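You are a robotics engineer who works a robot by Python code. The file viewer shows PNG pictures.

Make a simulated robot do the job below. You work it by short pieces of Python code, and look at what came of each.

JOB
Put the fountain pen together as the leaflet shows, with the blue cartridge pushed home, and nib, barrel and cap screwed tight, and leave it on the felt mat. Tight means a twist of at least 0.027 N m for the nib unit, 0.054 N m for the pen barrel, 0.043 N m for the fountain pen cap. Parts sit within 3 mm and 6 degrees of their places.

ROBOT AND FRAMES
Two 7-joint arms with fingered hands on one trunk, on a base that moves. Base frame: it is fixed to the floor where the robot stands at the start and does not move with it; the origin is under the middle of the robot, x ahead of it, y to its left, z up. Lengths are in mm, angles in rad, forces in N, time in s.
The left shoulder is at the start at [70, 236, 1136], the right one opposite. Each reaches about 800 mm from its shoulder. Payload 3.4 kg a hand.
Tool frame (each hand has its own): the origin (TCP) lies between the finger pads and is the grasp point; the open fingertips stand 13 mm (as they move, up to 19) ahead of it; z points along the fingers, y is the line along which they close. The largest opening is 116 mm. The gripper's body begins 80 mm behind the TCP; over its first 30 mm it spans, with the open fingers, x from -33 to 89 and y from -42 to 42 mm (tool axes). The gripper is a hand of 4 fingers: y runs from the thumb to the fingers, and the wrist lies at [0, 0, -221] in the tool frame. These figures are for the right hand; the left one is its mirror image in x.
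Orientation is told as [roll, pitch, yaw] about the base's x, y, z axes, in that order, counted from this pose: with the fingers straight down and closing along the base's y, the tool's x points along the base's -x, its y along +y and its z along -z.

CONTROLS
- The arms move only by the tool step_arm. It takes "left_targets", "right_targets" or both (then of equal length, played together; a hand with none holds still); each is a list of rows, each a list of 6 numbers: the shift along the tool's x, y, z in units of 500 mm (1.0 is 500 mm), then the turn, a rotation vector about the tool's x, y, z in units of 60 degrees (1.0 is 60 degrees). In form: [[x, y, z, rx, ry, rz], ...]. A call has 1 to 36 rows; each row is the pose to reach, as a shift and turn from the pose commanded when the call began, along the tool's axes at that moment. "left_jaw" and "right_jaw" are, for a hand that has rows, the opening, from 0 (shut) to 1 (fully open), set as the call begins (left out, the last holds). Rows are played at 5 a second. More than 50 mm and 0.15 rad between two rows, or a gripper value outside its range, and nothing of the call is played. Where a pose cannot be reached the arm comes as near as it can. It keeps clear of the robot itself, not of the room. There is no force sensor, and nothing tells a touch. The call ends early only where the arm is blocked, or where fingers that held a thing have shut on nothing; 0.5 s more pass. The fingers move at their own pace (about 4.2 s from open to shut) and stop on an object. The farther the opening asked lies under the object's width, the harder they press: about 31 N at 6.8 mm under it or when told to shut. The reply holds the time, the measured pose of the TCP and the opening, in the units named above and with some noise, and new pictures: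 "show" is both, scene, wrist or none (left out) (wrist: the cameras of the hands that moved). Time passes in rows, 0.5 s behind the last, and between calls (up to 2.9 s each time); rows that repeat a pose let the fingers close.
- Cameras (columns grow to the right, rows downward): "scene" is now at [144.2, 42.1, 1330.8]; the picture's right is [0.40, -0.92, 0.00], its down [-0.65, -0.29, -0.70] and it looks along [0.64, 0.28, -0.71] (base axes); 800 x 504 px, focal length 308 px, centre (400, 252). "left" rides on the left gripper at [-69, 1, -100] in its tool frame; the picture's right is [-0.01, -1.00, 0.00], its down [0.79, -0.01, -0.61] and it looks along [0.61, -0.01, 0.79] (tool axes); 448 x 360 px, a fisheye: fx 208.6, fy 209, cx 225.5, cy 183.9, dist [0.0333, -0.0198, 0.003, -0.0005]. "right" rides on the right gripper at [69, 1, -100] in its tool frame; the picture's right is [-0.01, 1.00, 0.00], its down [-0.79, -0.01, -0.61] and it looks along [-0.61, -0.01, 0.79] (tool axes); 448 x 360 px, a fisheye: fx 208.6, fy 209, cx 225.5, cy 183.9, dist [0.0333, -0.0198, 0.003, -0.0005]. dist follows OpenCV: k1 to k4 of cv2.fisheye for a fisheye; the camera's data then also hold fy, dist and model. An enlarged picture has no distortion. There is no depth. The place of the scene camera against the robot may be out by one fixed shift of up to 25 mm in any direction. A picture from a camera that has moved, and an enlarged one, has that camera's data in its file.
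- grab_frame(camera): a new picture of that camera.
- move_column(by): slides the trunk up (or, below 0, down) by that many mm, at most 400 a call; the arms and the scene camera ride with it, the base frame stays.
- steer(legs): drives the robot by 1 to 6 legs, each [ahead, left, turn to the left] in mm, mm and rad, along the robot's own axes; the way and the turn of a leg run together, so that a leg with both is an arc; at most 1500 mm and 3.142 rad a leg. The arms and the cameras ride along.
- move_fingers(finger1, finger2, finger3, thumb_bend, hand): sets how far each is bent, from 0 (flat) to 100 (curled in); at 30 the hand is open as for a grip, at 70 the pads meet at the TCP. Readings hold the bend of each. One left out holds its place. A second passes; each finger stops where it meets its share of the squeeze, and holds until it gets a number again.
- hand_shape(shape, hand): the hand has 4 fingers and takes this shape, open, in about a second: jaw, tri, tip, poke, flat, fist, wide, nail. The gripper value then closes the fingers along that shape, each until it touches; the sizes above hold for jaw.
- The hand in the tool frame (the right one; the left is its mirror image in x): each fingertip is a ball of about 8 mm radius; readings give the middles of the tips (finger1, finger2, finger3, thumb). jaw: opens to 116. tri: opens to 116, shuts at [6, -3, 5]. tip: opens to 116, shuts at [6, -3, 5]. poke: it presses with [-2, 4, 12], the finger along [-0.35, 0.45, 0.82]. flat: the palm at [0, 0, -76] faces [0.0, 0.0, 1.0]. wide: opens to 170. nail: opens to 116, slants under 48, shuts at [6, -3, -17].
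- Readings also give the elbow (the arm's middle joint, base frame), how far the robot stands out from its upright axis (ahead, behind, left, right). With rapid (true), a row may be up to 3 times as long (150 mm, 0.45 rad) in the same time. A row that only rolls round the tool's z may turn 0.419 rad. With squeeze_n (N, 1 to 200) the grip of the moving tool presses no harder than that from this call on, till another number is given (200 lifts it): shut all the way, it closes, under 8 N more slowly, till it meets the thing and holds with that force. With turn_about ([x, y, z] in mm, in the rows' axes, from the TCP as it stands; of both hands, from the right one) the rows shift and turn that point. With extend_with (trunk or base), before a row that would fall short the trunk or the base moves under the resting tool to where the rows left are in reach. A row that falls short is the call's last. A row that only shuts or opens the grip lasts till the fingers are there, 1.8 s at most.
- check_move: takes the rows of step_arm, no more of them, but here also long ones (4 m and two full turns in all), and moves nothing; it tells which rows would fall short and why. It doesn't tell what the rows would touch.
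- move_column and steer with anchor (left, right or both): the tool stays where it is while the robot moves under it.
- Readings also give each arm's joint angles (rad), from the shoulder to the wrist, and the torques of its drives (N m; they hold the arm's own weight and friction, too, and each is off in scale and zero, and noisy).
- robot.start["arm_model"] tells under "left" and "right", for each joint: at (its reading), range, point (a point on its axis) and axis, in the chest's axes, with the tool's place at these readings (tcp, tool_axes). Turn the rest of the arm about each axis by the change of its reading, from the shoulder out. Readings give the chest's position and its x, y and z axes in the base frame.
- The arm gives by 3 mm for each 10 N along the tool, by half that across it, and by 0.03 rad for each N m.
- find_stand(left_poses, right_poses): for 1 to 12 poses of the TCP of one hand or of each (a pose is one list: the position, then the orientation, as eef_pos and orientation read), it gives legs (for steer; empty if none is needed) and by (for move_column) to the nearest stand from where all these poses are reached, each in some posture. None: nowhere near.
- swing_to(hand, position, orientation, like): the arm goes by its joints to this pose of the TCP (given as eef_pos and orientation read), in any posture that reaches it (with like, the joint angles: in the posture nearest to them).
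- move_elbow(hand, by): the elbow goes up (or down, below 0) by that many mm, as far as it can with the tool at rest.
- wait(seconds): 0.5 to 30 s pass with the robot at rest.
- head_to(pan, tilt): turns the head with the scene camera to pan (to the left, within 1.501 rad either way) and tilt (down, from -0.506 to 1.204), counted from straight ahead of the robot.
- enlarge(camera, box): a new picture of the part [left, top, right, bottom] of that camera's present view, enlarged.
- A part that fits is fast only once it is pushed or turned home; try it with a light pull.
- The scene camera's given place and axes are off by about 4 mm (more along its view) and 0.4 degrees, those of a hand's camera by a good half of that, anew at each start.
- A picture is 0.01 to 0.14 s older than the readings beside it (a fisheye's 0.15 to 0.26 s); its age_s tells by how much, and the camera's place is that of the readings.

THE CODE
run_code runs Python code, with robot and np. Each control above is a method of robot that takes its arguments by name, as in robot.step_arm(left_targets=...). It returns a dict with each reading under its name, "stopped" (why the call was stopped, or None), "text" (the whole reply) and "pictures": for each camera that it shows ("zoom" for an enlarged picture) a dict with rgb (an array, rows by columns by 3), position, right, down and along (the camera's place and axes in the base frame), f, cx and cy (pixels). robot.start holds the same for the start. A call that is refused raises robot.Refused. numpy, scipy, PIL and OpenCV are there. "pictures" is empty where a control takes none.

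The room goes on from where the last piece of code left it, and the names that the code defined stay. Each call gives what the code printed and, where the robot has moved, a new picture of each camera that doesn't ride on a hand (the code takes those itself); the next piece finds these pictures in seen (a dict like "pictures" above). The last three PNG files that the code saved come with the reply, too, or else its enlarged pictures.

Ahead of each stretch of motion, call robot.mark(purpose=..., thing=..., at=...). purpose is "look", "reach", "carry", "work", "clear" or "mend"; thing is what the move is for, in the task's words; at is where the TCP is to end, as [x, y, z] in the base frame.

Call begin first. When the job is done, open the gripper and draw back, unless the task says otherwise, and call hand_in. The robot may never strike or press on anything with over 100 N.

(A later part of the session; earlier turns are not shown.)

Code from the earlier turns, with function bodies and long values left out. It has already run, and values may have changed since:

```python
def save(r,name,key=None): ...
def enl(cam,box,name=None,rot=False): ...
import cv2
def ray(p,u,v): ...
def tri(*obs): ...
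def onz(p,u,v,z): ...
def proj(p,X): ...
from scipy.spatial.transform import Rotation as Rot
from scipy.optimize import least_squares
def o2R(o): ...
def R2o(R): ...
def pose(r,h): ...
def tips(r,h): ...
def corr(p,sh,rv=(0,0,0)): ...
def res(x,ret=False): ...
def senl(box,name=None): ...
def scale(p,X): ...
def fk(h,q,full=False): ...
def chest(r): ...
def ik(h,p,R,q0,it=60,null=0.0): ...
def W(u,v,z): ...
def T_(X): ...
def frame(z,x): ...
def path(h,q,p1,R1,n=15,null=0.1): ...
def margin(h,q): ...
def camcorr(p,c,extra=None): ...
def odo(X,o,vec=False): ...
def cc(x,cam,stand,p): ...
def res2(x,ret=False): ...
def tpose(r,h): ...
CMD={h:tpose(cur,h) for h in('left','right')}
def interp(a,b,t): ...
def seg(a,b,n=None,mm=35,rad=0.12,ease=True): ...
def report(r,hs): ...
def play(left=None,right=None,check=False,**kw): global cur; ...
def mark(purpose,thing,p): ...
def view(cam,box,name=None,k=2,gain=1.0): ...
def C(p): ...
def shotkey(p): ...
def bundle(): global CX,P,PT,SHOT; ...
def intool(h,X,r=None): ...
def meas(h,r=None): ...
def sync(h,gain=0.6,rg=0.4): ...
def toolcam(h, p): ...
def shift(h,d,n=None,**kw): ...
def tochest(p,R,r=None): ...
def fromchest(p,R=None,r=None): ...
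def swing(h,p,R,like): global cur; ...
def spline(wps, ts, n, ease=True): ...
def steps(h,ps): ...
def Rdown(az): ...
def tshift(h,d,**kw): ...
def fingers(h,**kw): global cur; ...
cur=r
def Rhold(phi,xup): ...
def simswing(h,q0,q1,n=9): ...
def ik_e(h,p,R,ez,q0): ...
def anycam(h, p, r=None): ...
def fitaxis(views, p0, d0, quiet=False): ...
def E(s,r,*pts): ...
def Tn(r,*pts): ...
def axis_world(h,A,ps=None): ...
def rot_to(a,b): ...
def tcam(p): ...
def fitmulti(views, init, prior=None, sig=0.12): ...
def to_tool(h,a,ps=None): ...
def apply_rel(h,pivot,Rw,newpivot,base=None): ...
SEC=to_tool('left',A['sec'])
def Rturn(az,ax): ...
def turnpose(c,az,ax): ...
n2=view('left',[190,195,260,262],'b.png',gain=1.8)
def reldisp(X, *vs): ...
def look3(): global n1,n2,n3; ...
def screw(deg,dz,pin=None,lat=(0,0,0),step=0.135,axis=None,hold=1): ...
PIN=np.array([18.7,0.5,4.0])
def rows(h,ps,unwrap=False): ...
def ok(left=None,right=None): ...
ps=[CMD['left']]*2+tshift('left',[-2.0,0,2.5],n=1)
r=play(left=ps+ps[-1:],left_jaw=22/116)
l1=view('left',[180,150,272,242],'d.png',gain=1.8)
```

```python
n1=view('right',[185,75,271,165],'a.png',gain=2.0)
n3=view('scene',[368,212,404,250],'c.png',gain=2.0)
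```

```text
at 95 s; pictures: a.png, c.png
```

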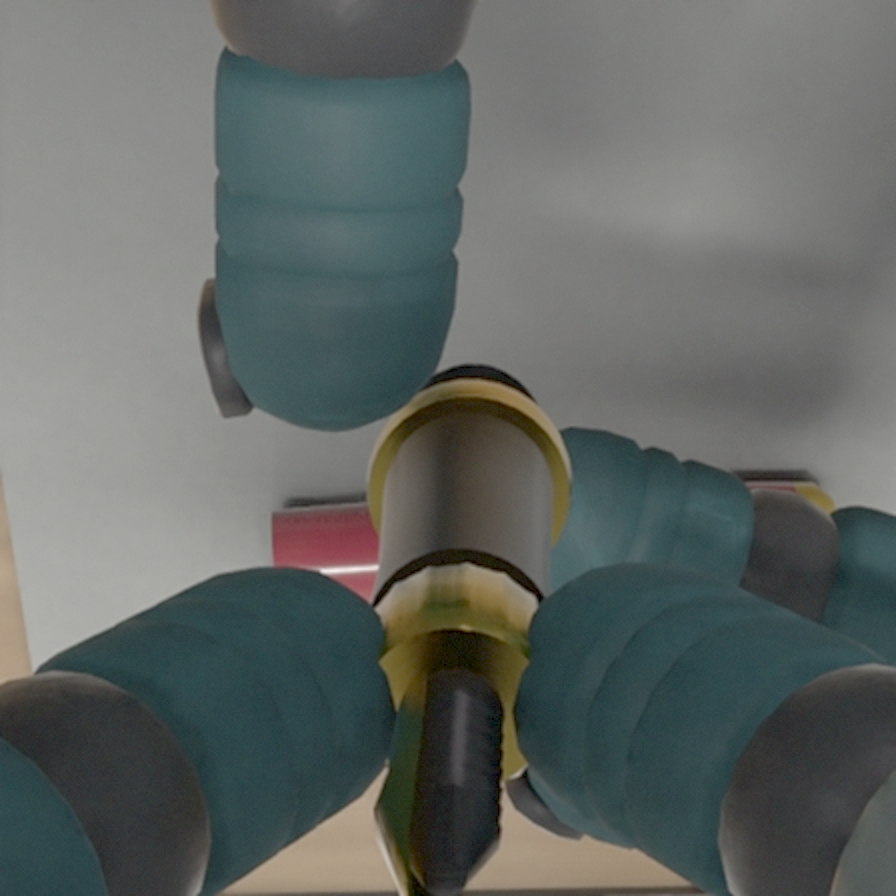

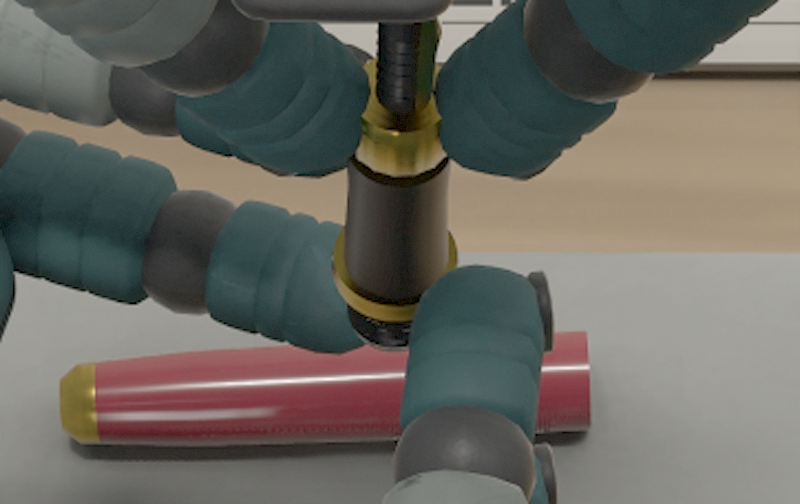

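```python
import inspect
def resid(ob,o,w,p,d,sig):
    if ob[0]=='c': return list(np.cross(p+ob[1]*d-o,w)/sig)
    if ob[0]=='s': return [(np.linalg.norm(np.cross(p+ob[1]*d-o,w))-ob[2])/(1.6*sig)]
    if ob[0]=='e':
        c=p+ob[1]*d;X=o+w*((c-o)@d)/(w@d);rad=X-c;rn=rad/np.linalg.norm(rad)
        t=np.cross(d,rn);nn=np.cross(t,w);nn/=np.linalg.norm(nn)
        return [(np.linalg.norm(rad)-ob[2])*abs(rn@nn)/sig]
    nn=np.cross(w,d);nn/=np.linalg.norm(nn);dist=(p-o)@nn
    return [(abs(dist)-ob[1])/sig if ob[0]=='t' else dist/sig]
def fitmulti(views,init,prior=None,sig=0.12):
    names=list(init);B={}
    for n in names:
        d0=np.array(init[n][1],float);d0/=np.linalg.norm(d0);e1=np.cross(d0,[1,.1,.2] if abs(d0[2])>.5 else [0,0,1.]);e1/=np.linalg.norm(e1);B[n]=(np.array(init[n][0],float),d0,e1,np.cross(d0,e1))
    N=5*len(names)
    RY=[[(n,ob)+ray(cam,*ob[-2:]) for n,obs in dd.items() for ob in obs] for cam,sg,dd in views]
    def unpack(x):
        o={}
        for j,n in enumerate(names):
            p0,d0,e1,e2=B[n];y=x[5*j:5*j+5];d=d0+y[3]*e1+y[4]*e2;o[n]=(p0+y[:3],d/np.linalg.norm(d))
        return o
    def f(x):
        A=unpack(x);out=[]
        for i,l in enumerate(RY):
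            for n,ob,o,w in l: out+=resid(ob,o+x[N+3*i:N+3+3*i],w,*A[n],sig)
        for i,(cam,sg,dd) in enumerate(views): out+=list(x[N+3*i:N+3+3*i]/sg)
        for j,n in enumerate(names):
            a,b=(prior or {}).get(n,(20,.5));out+=list(x[5*j:5*j+3]/a)+list(x[5*j+3:5*j+5]/b)
        return np.array(out)
    s=least_squares(f,np.zeros(N+3*len(views)),loss='soft_l1');A=unpack(s.x);cov=np.linalg.inv(s.jac.T@s.jac)
    print('cost',round(s.cost,1),'n',len(s.fun),'shifts',s.x[N:],'worst',np.argsort(-abs(s.fun))[:3],np.sort(abs(s.fun))[::-1][:3])
    for j,n in enumerate(names): print(n,A[n][0],A[n][1].round(3).tolist(),'sd ang',np.degrees(np.sqrt(np.diag(cov))[5*j+3:5*j+5]))
    if len(names)>1:
        M=np.zeros((3,len(s.x)));M[:,:3]=-np.eye(3);M[:,5:8]=np.eye(3);a,b=A[names[0]],A[names[1]];dp=b[0]-a[0]
        print('axial',round(dp@a[1],2),'lateral',dp-(dp@a[1])*a[1],'sd',np.sqrt(np.diag(M@cov@M.T)),'angle',round(np.degrees(np.arccos(min(1,abs(a[1]@b[1])))),2))
    return A
def S(s,r,*pts): return [('s',s,r)+tuple(p) for p in pts]
vL={'sec':[('c',35,440,395)]+E(25,7.5,(303,536),(558,541),(428,613))+E(0,6,(319,785),(504,790),(405,857),(350,840)),
    'pin':S(18.9,8,(243,635),(105,510),(200,548),(215,722))+S(-18.9,8,(614,640),(750,511),(655,553),(640,706))}
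vR={'sec':E(22,7.5,(367,495),(572,490),(470,398))+E(0,6,(376,600),(460,549),(544,598),(410,564),(510,564)),'pin':S(18.9,8,(335,431),(255,406),(420,393),(447,345))}
vS={'sec':E(22,7.5,(332,254),(458,256),(380,304))+E(0,6,(398,188),(348,160),(451,164))+Tn(6,(346,235),(447,240)),'pin':S(18.9,8,(480,265),(420,298),(445,272),(520,275))+S(-18.9,8,(340,353),(320,223))}
A=fitmulti([(tcam(n1),1.5,vR),(tcam(l1),1.5,vL),(tcam(n3),2.5,vS)],{'sec':axis_world('left',SEC),'pin':axis_world('left',(np.array([19,0,-17.5]),np.array([0,1.,0])))},{'sec':(5,.1),'pin':(5,.005)})
print(to_tool('left',A['sec']),to_tool('left',A['pin']))
```

```text
cost 155.2 n 63 shifts [ 0.5  -1.03 -0.41 -0.11  0.18  0.64 -0.33  1.13 -0.74] worst [42 43 41] [100.84  18.63   5.34]
sec [635.4   72.02 927.23] [0.013, 0.069, -0.998] sd ang [0.33 0.31]
pin [634.92  74.41 911.63] [-0.829, -0.559, 0.025] sd ang [1.62 1.53]
axial 15.72 lateral [-0.69  1.31  0.08] sd [0.35 0.47 0.56] angle 85.74
(array([ 32.74,   1.02, -16.85]), array([-1.  , -0.05, -0.05])) (array([ 17.14,   0.11, -19.12]), array([0.02, 1.  , 0.02]))
at 95 s; pictures: none, as the robot has not moved
```

```python
vS['pin']=S(18.9,8,(480,265),(420,298),(445,272))
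A=fitmulti([(tcam(n1),1.5,vR),(tcam(l1),1.5,vL),(tcam(n3),2.5,vS)],{'sec':axis_world('left',SEC),'pin':axis_world('left',(np.array([19,0,-17.5]),np.array([0,1.,0])))},{'sec':(5,.1),'pin':(5,.005)})
dp=A['pin'][0]-A['sec'][0];lat=dp-(dp@A['sec'][1])*A['sec'][1];dl=-tpose(cur,'left')[1].T@lat;print(dl)
ps=tshift('left',[0.5,0,np.clip(dl[2],0,2)],n=1)
r=play(left=ps*2)
l0=view('left',[180,150,272,242],'d.png',gain=1.8)
r=play(left=[CMD['left']],left_jaw=0,squeeze_n=30)
print(r['right_fingertips']);look3()
```

```text
cost 27.0 n 60 shifts [ 0.61 -0.92 -0.76 -0.03  0.12  0.77 -0.88  1.14 -0.22] worst [29 35 39] [4.85 3.25 3.09]
sec [635.38  72.11 927.12] [0.013, 0.068, -0.998] sd ang [0.31 0.3 ]
pin [635.16  74.31 911.9 ] [-0.838, -0.545, 0.002] sd ang [0.27 0.28]
axial 15.32 lateral [-0.42  1.16  0.07] sd [0.17 0.18 0.3 ] angle 87.12
[-0.07  0.28  1.2 ]
t 95.7 stopped None
left pos [646.7   58.56 895.9 ] err [0.96 0.08 0.9 ] rot err deg [-0.03  0.03 -0.01] gap 21.8 nail [68.0, 67.0, 67.0, 48.0]
  tips [[-18.9, 18.5, -16.8], [19.3, 18.4, -18.7], [18.7, -18.3, -16.5], [-19.1, -19.8, -16.8]]
  q [0.953, 1.023, -1.766, 2.11, 1.485, 0.487, -2.128] tq [10.18, 1.88, 6.48, 3.18, -0.27, 0.56, -0.05] elbow [ 420.48  497.12 1034.1 ]
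t 97.1 stopped None
left pos [646.75  58.34 895.9 ] err [ 1.02 -0.13  0.9 ] rot err deg [-0.03  0.03 -0.01] gap 1.9 nail [76.0, 73.0, 73.0, 54.0]
  tips [[-18.6, 6.5, -19.2], [19.2, 11.5, -16.7], [18.7, -10.8, -17.9], [-19.1, -6.3, -18.7]]
  q [0.953, 1.023, -1.765, 2.11, 1.487, 0.487, -2.129] tq [9.31, 2.62, 6.42, 3.2, -0.29, 0.68, -0.03] elbow [ 420.48  497.12 1034.1 ]
[[18.9, 11.5, 4.2], [-18.9, 5.1, 2.7], [-19.0, -4.9, 3.3], [17.8, -9.8, 3.8]]
at 97 s; pictures: scene, a.png, b.png, c.png
```

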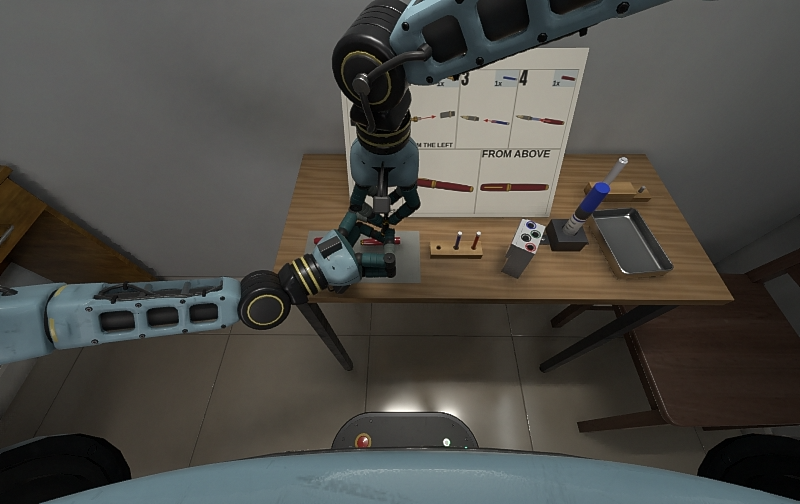

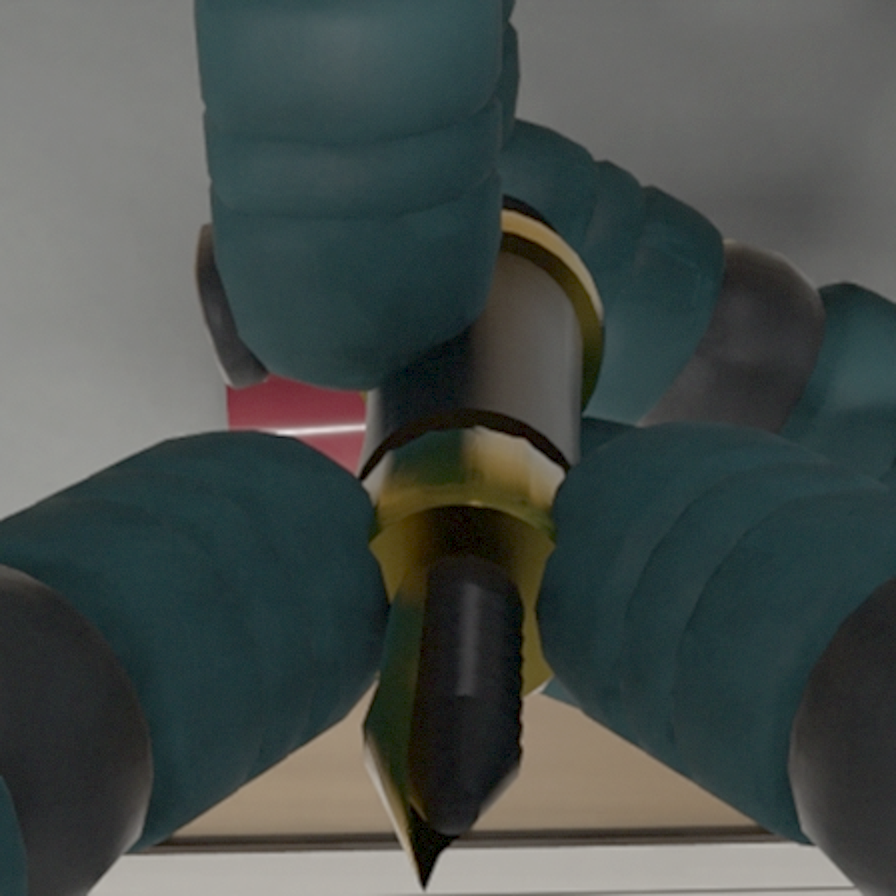

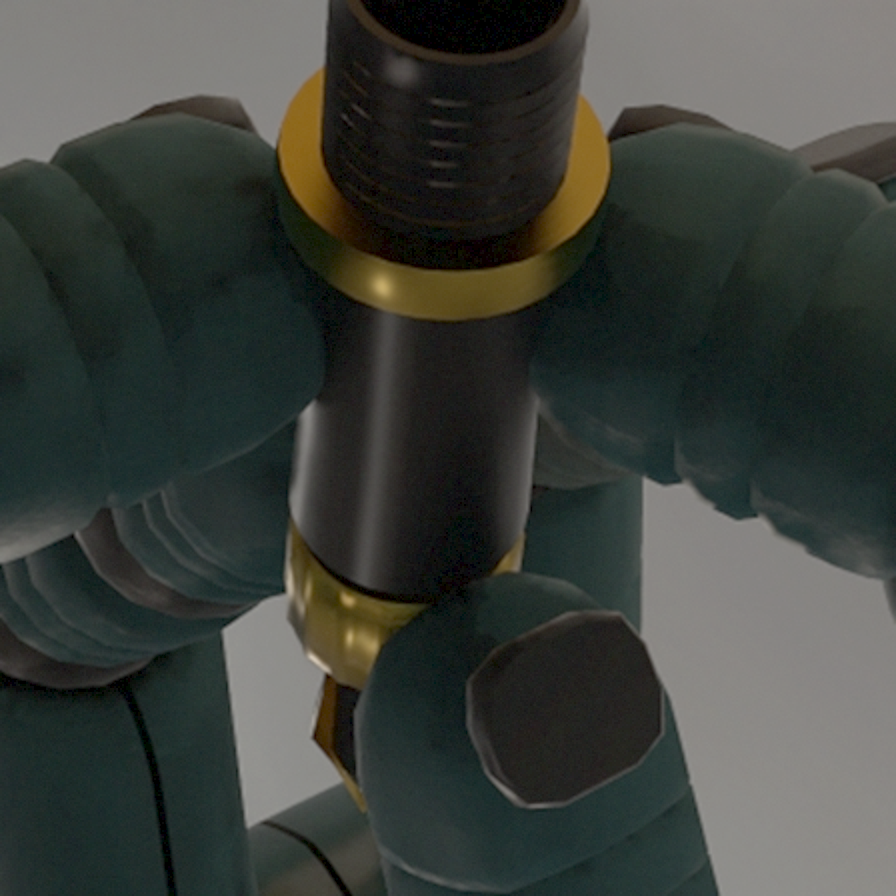

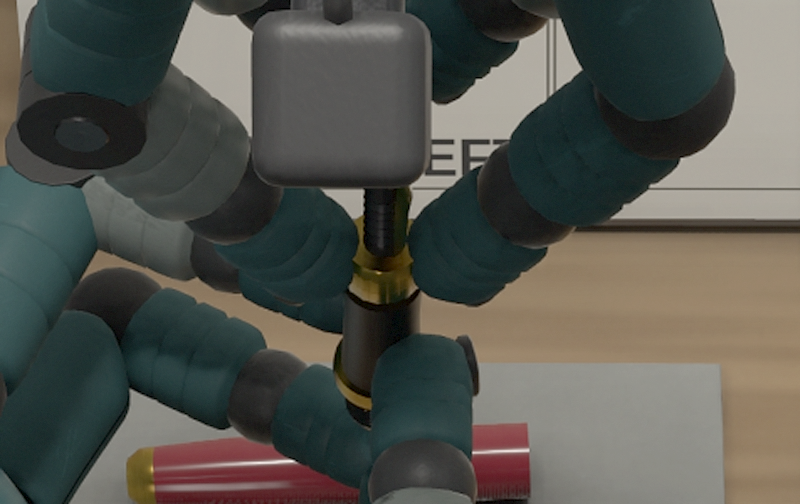

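```python
def unwind(az0,az1,axn,dc=(0,0,0),step=0.25,pre=2):
    p,R=CMD['right'];c0=p+R@PIN;n=int(np.ceil(abs(np.radians(az1-az0))/step));ps=[CMD['right']]*pre
    dv=Rot.from_matrix(R@Rturn(az0,axn).T).as_rotvec();print('start offset deg',np.degrees(dv))
    for t in np.linspace(0,1,n+1)[1:]:
        Rn=Rot.from_rotvec(max(0,1-3*t)*dv).as_matrix()@Rturn(az0+t*(az1-az0),axn)
        ps.append((c0+np.array(dc)*min(1,2*t)-Rn@PIN,Rn))
    return ps+ps[-1:]
ax=np.array([-0.03,-0.078,1]);ax/=np.linalg.norm(ax)
ps=unwind(-180,152,ax,dc=(0.5,0.5,0.))
mark('reach','nib unit',ps[-1][0])
if ok(right=ps): r=play(right=ps,right_jaw=21/116,rapid=True)
print(r['left_joint torques'],r['left_fingertips']);look3()
```

```text
start offset deg [-3.4   2.49  0.05]
t 103.7 stopped None
right pos [654.22  60.55 942.7 ] err [ 1.65 -1.97  0.52] rot err deg [-0.05 -0.1   0.26] gap 20.9 tip [63.0, 63.0, 63.0, 62.0]
  tips [[19.0, 19.2, 5.1], [-19.2, 17.9, 4.8], [-18.7, -18.7, 5.6], [17.9, -18.6, 4.7]]
  q [1.789, 0.281, -1.707, 1.731, -1.478, 1.41, -2.782] tq [11.39, 1.75, 6.38, -2.31, -0.2, -0.07, 0.04] elbow [ 554.6 -248.2 1189.6]
[9.77, 2.32, 6.4, 3.41, -0.27, 0.63, -0.1] [[-19.9, 7.4, -18.9], [19.2, 11.5, -16.7], [20.1, -11.3, -17.1], [-19.3, -7.1, -18.5]]
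at 104 s; pictures: scene, a.png, b.png, c.png
```

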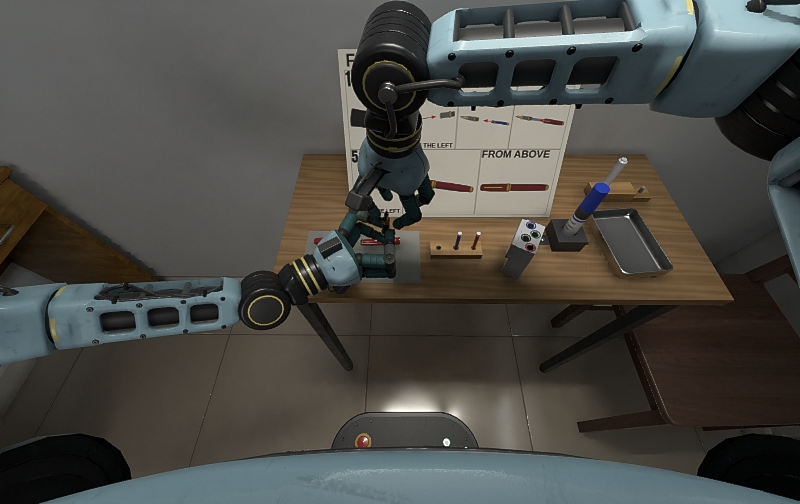

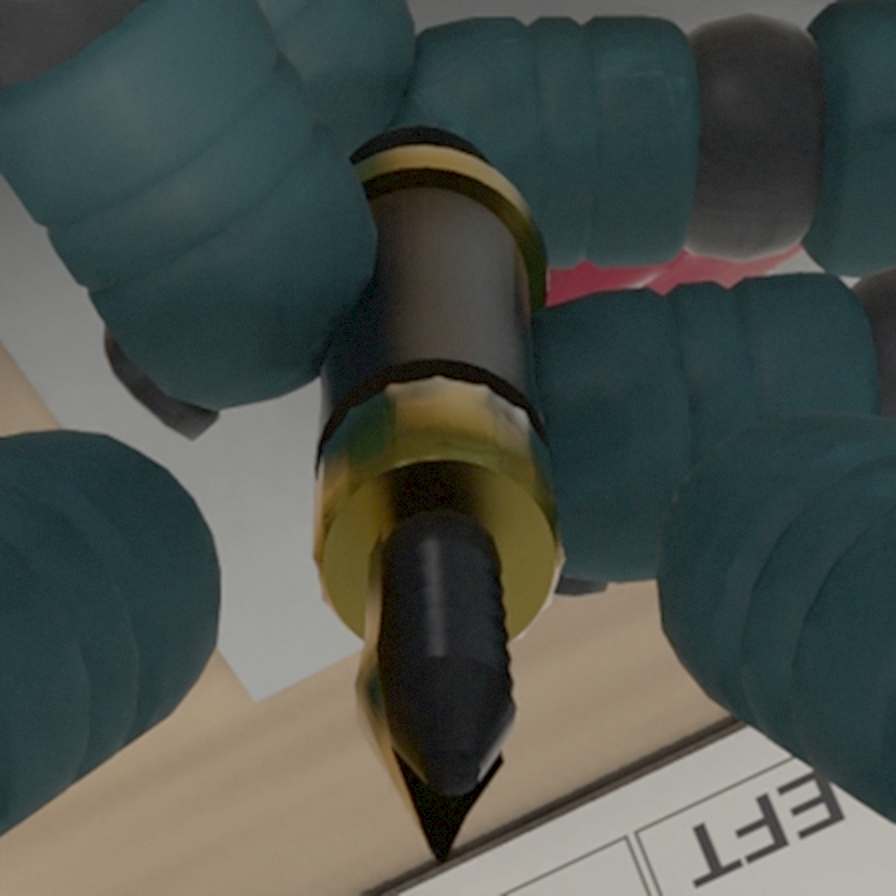

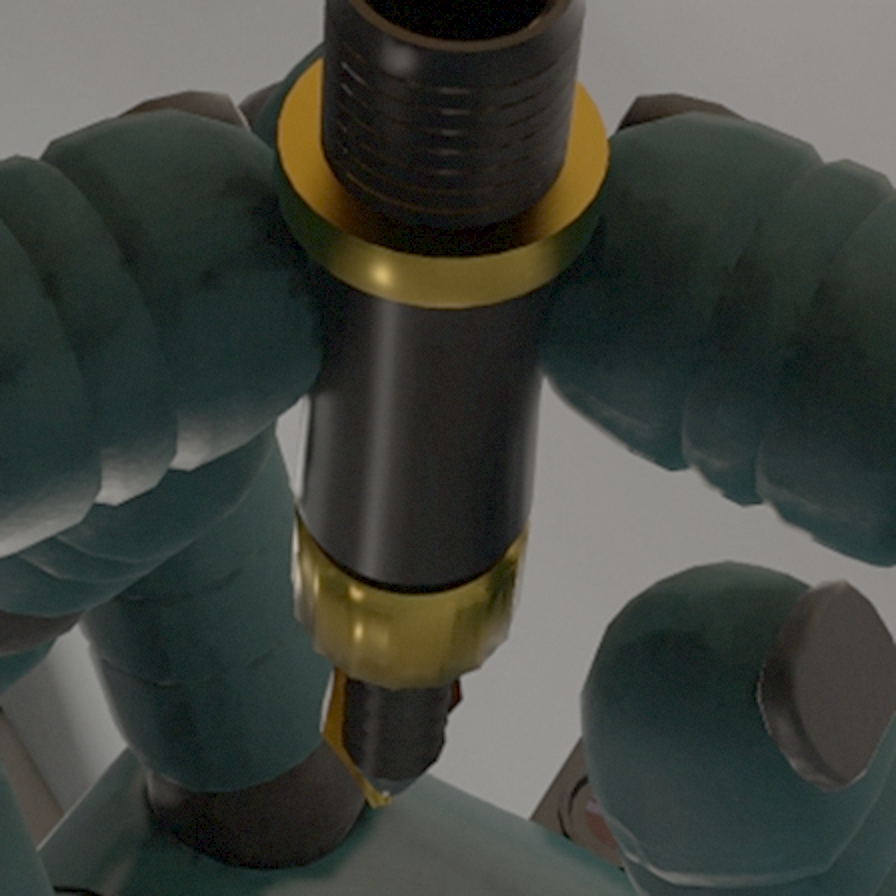

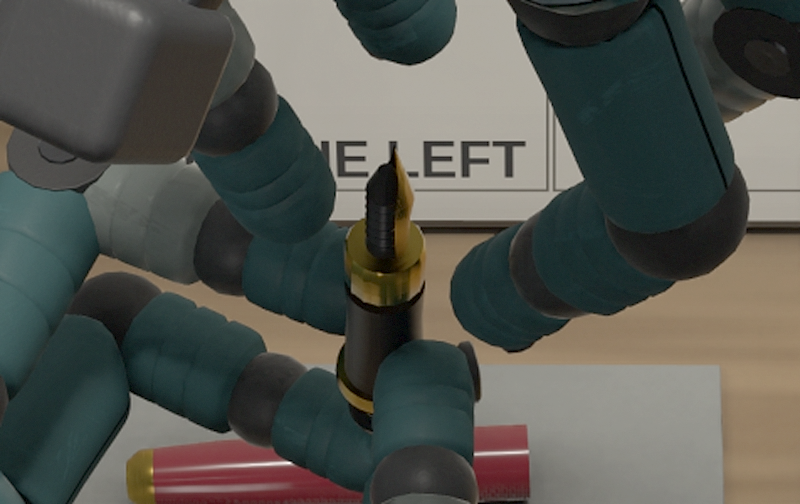

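```python
cR_,cL_,cS_=tcam(n1),tcam(n2),tcam(n3)
top,e=tri((cR_,440,559),(cS_,385,245))
mid,f_=reldisp(top,(cR_,(440,559),(440,585)),(cS_,(385,245),(392.5,239)));mt=tpose(cur,'right')[1].T@mid;print(mid,f_,mt)
tc=toolcam('right',n1);print(onz(tc,440,559,2.7))
ref_l=n2
ps=tshift('right',[1.6,0.1,-0.2],n=1);mark('reach','nib unit',ps[-1][0])
r=play(right=ps*5,right_jaw=0,squeeze_n=20)
n0=view('right',[190,95,266,170],'d.png',gain=1.8)
t=np.array(r['right_fingertips']);pin=np.array([18.6,(t[0,1]+t[3,1])/2*0.7+0.15,4]);print(pin)
ps=screw(140,0.4,lat=(-0.3,-1.0,0),pin=pin);mark('work','nib unit',ps[-1][0])
if ok(right=ps): r=play(right=ps)
print(r['left_joint torques'],r['left_fingertips']);look3()
```

```text
[ 2.04 -0.97 -1.21] [-0.01  0.06 -0.04  0.05] [-2.16 -0.01  1.38]
[20.9   0.37  2.7 ]
t 105.2 stopped None
right pos [651.39  63.04 943.1 ] err [ 0.2  -0.33  0.83] rot err deg [-0.05 -0.1   0.14] gap 4.8 tip [68.0, 72.0, 72.0, 67.0]
  tips [[18.9, 10.7, 4.7], [-19.0, 4.8, 2.1], [-19.6, -5.0, 3.5], [18.7, -11.4, 3.5]]
  q [1.789, 0.279, -1.707, 1.737, -1.478, 1.41, -2.775] tq [11.7, 1.78, 6.66, -1.99, -0.14, 0.03, -0.01] elbow [ 557.62 -243.45 1190.7 ]
[18.6 -0.1  4. ]
t 109.6 stopped None
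right pos [617.79  67.23 941.5 ] err [0.78 0.22 0.29] rot err deg [-0.01  0.07 -0.04] gap 5.1 tip [68.0, 72.0, 72.0, 67.0]
  tips [[18.9, 10.7, 4.7], [-19.0, 4.8, 2.1], [-19.6, -5.0, 3.5], [19.8, -10.6, 4.0]]
  q [1.868, 0.269, -1.787, 1.735, -1.244, 1.344, -0.38] tq [10.92, 2.6, 6.28, -1.75, 0.03, -0.09, 0.05] elbow [ 550.8  -242.32 1209.7 ]
[10.27, 2.5, 6.72, 3.3, -0.29, 0.72, -0.03] [[-19.9, 7.4, -18.9], [18.8, 13.4, -16.8], [20.1, -11.3, -17.1], [-19.3, -7.1, -18.5]]
at 110 s; pictures: scene, a.png, b.png, c.png
```

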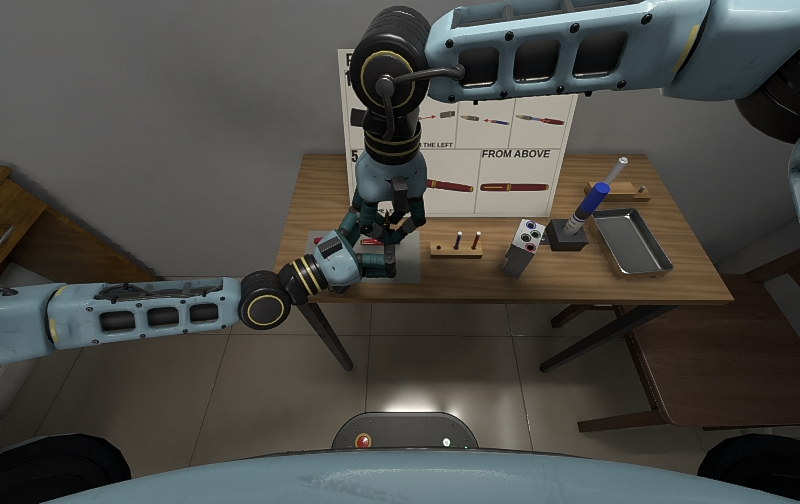

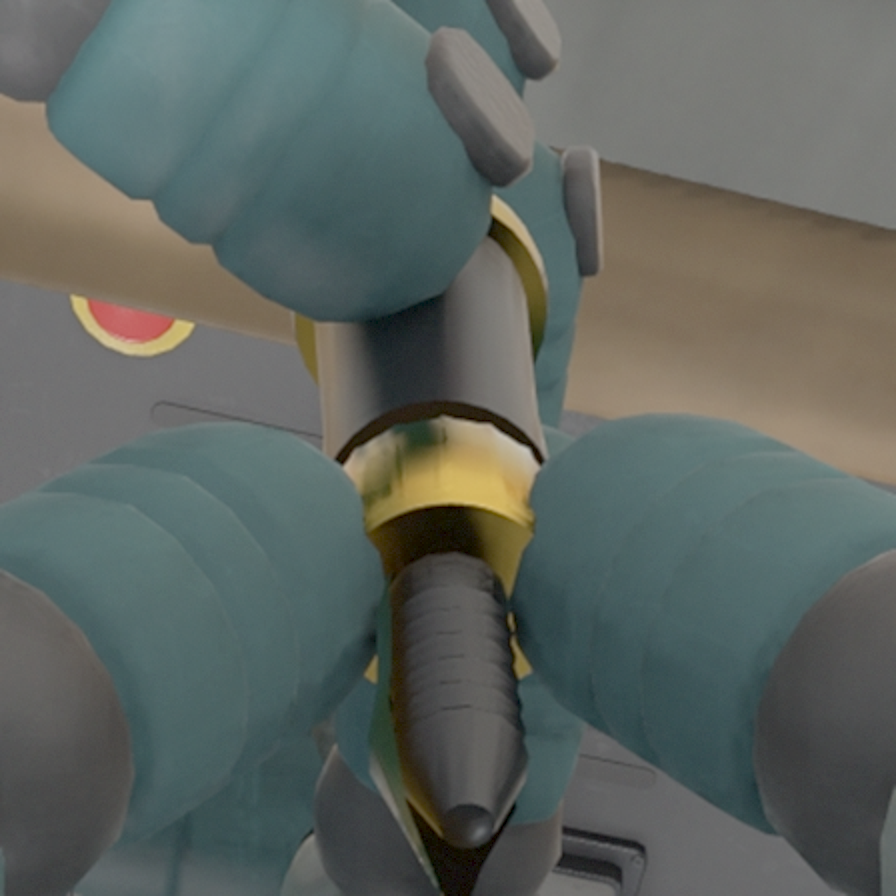

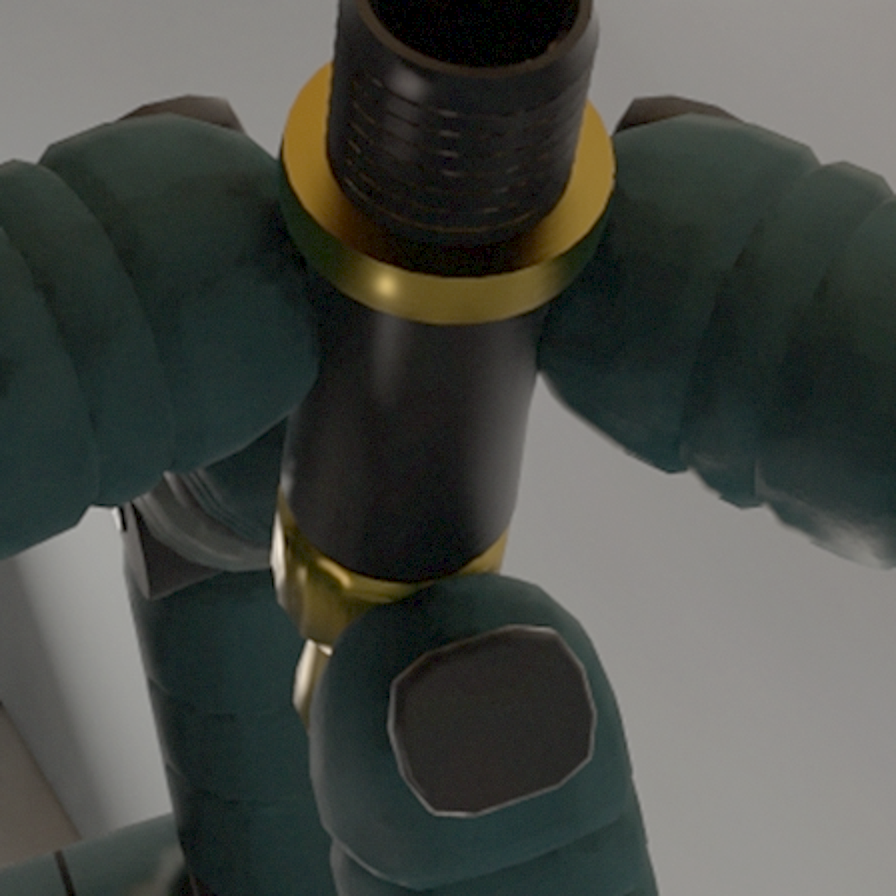

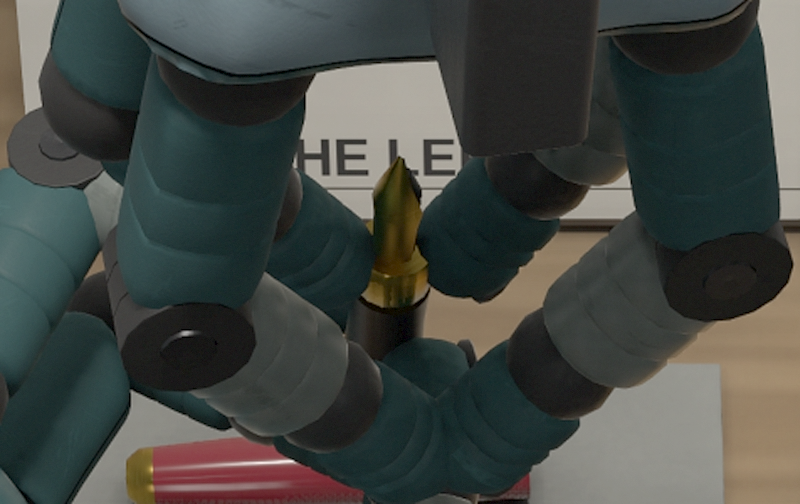

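```python
refR,refL=n1,n2
def track(a,b,boxes,m=40):
    out=[]
    def pre(p):
        g=cv2.GaussianBlur(np.log(p['rgb'].astype(np.float32)+8),(0,0),2.0);g=g[...,0]-g[...,1]+0.15*g.mean(2);return g-cv2.GaussianBlur(g,(0,0),12)
    A_,B_=pre(a),pre(b)
    for x0,y0,x1,y1 in boxes:
        X0,Y0=max(0,x0-m),max(0,y0-m);R_=cv2.matchTemplate(B_[Y0:y1+m,X0:x1+m],A_[y0:y1,x0:x1],cv2.TM_CCOEFF_NORMED)
        _,v,_,l=cv2.minMaxLoc(R_);out.append((l[0]+X0-x0,l[1]+Y0-y0,round(v,2)))
    return out
BL=[(110,85,255,145),(605,85,740,145)];BR=[(42,590,150,830),(740,570,855,830)]
pin=np.array([18.3,0.5,4])
ps=screw(70,0.2,lat=(1.3,1.4,0),pin=pin);mark('work','nib unit',ps[-1][0])
r=play(right=ps)
print(r['left_joint torques'],r['left_fingertips']);look3();print(track(refL,n2,BL),track(refR,n1,BR))
```

```text
t 112.1 stopped None
right pos [624.79  87.79 942.9 ] err [-2.06  0.76  0.18] rot err deg [-0.18  0.03  0.18] gap 4.5 tip [68.0, 72.0, 72.0, 67.0]
  tips [[18.9, 10.7, 4.7], [-19.0, 4.8, 2.1], [-19.6, -5.0, 3.5], [18.5, -10.7, 3.6]]
  q [1.962, 0.237, -1.885, 1.731, -1.178, 1.169, 0.813] tq [11.78, 1.97, 5.85, -3.45, -0.05, -0.19, 0.05] elbow [ 546.8  -230.96 1235.5 ]
[9.67, 2.33, 6.59, 3.89, -0.32, 0.64, -0.1] [[-19.9, 7.4, -18.9], [18.4, 11.9, -18.4], [20.1, -11.3, -17.1], [-19.3, -7.1, -18.5]]
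[(13, 5, 0.92), (13, -4, 0.93)] [(-4, -3, 0.92), (-4, 0, 0.95)]
at 112 s; pictures: scene, a.png, b.png, c.png
```

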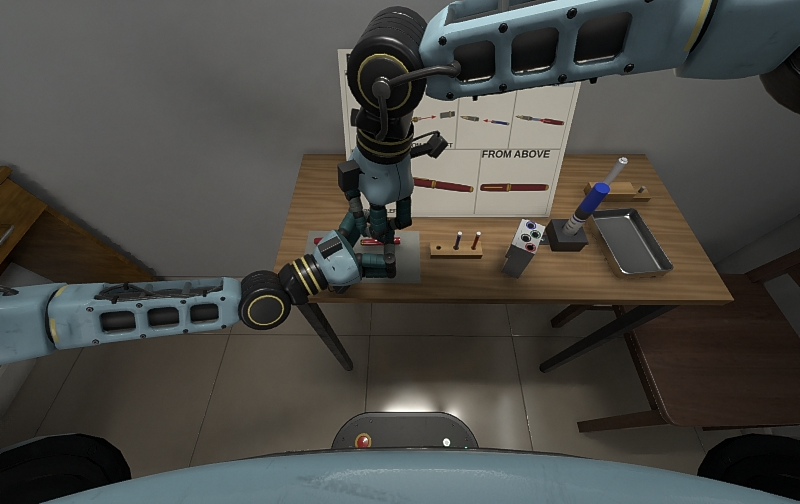

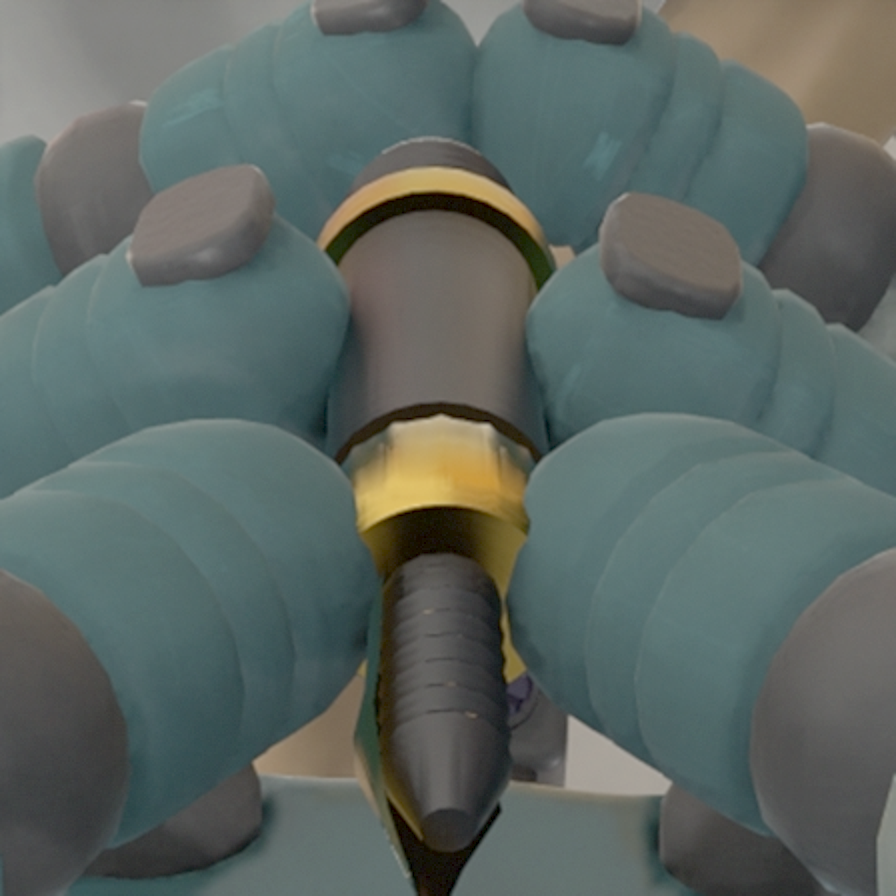

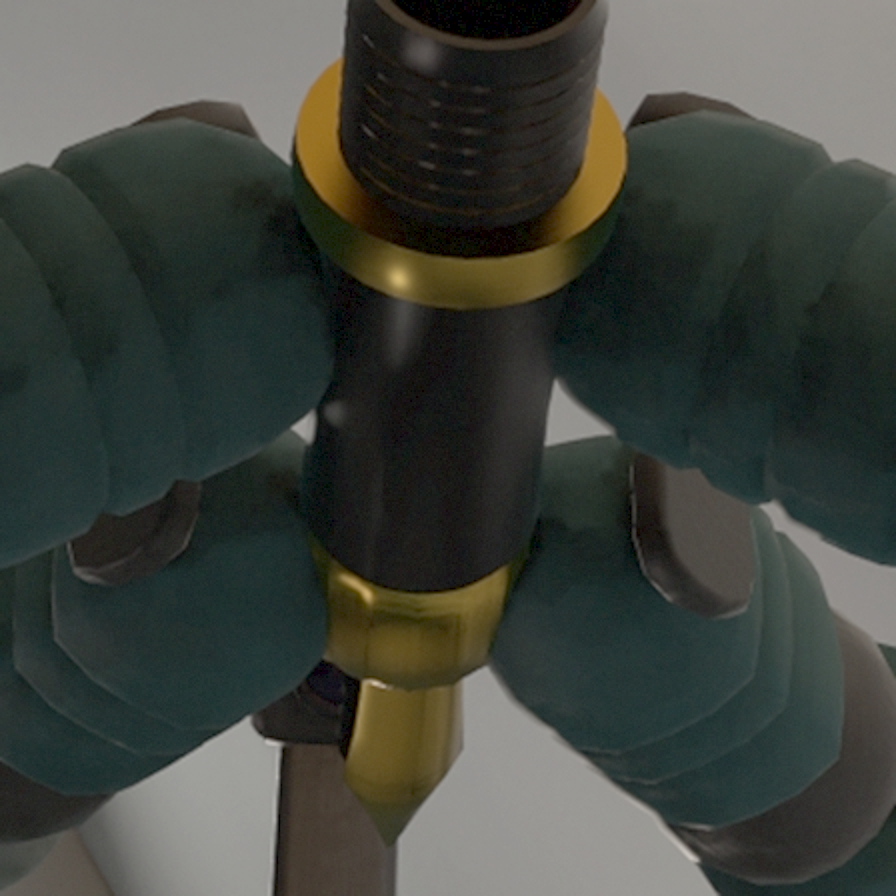

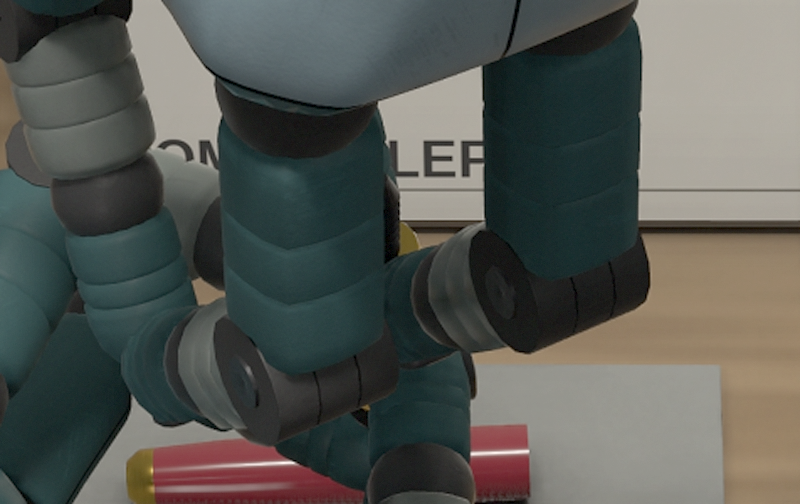

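```python
ps=screw(30,0.0,lat=(0.2,0,0),pin=pin);mark('work','nib unit',ps[-1][0])
r=play(right=ps)
print(r['left_joint torques'],r['left_fingertips']);look3();print(track(refL,n2,BL),track(refR,n1,BR))
```

```text
t 113.4 stopped None
right pos [635.69  90.25 943.  ] err [-0.28  0.77 -0.18] rot err deg [-0.06 -0.   -0.14] gap 4.5 tip [68.0, 72.0, 72.0, 67.0]
  tips [[18.9, 10.7, 4.7], [-19.0, 4.8, 2.1], [-19.6, -5.0, 3.5], [18.5, -10.7, 3.6]]
  q [2.016, 0.223, -1.937, 1.737, -1.166, 1.1, 1.337] tq [11.66, 3.35, 5.86, -3.17, -0.21, -0.18, 0.05] elbow [ 540.55 -231.4  1241.9 ]
[9.18, 2.29, 6.37, 3.4, -0.38, 0.72, -0.08] [[-19.9, 7.4, -18.9], [18.4, 11.9, -18.4], [20.1, -11.3, -17.1], [-19.3, -7.1, -18.5]]
[(15, 5, 0.91), (15, -6, 0.87)] [(-5, -2, 0.75), (-5, 1, 0.93)]
at 113 s; pictures: scene, a.png, b.png, c.png
```

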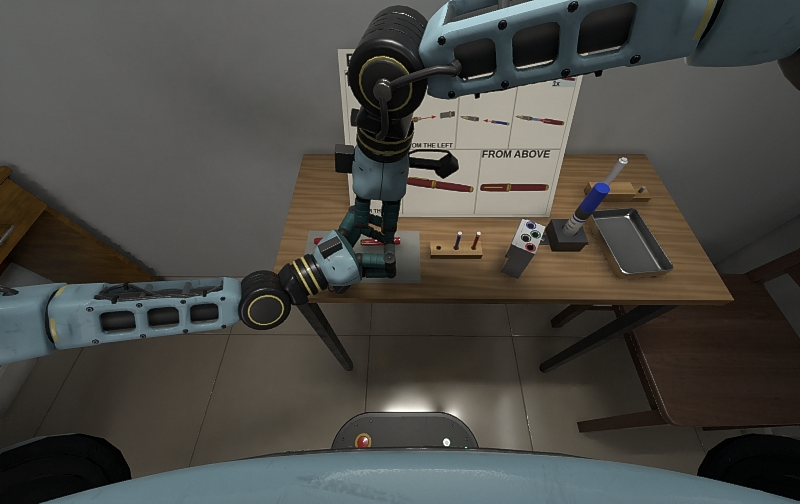

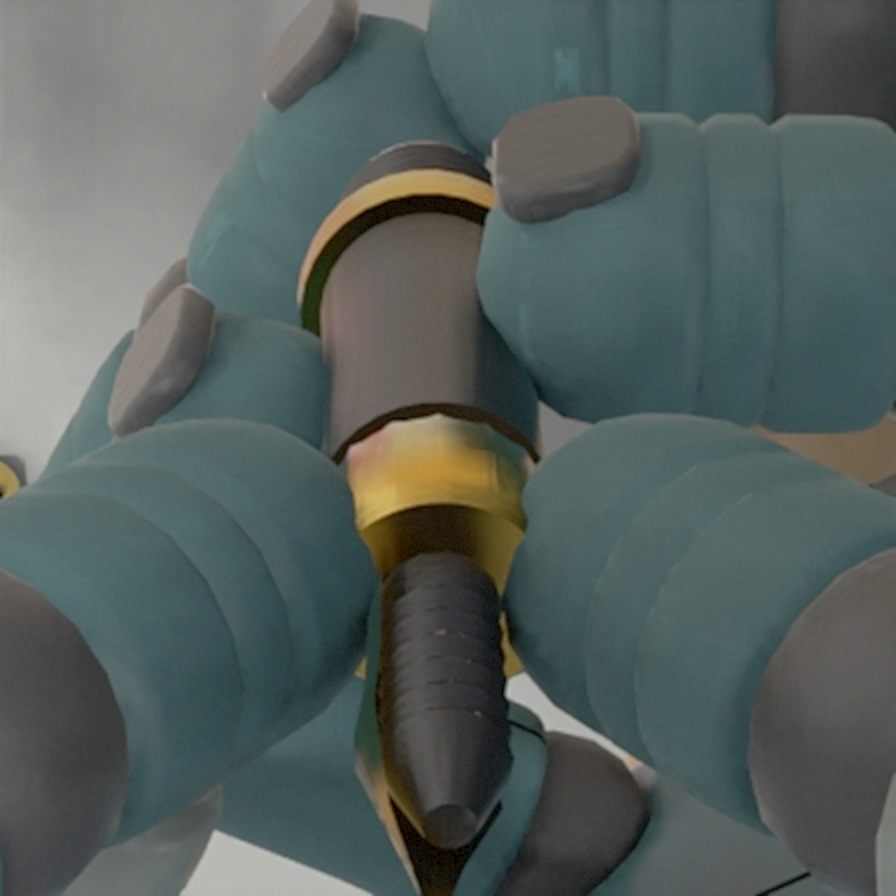

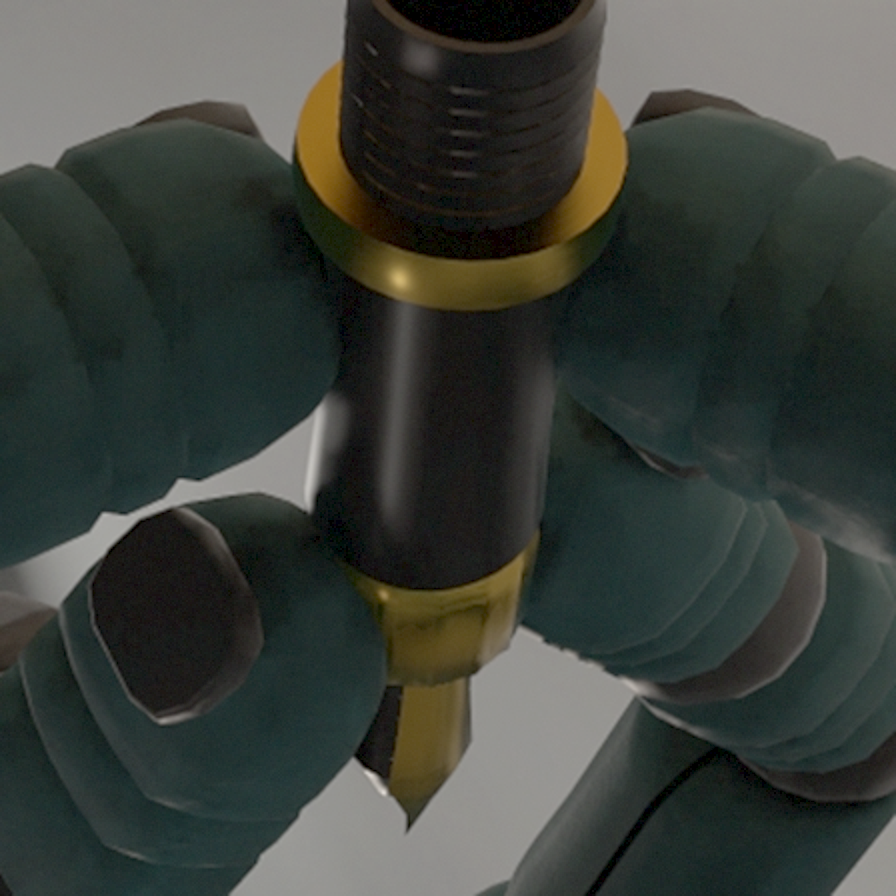

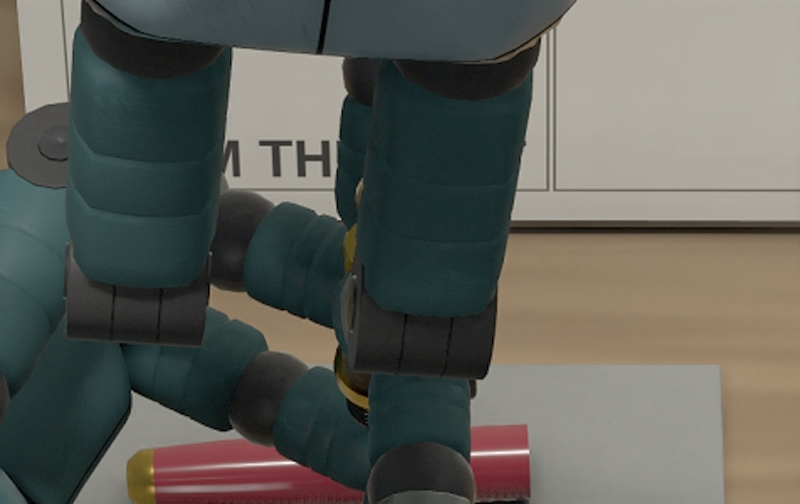

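```python
j1=view('right',[210,112,246,148],'a.png',gain=2.2)
j2=view('left',[206,220,242,256],'b.png',gain=2.6)
j3=view('left',[210,180,246,216],'c.png',gain=2.6)
```

```text
at 113 s; pictures: a.png, b.png, c.png
```

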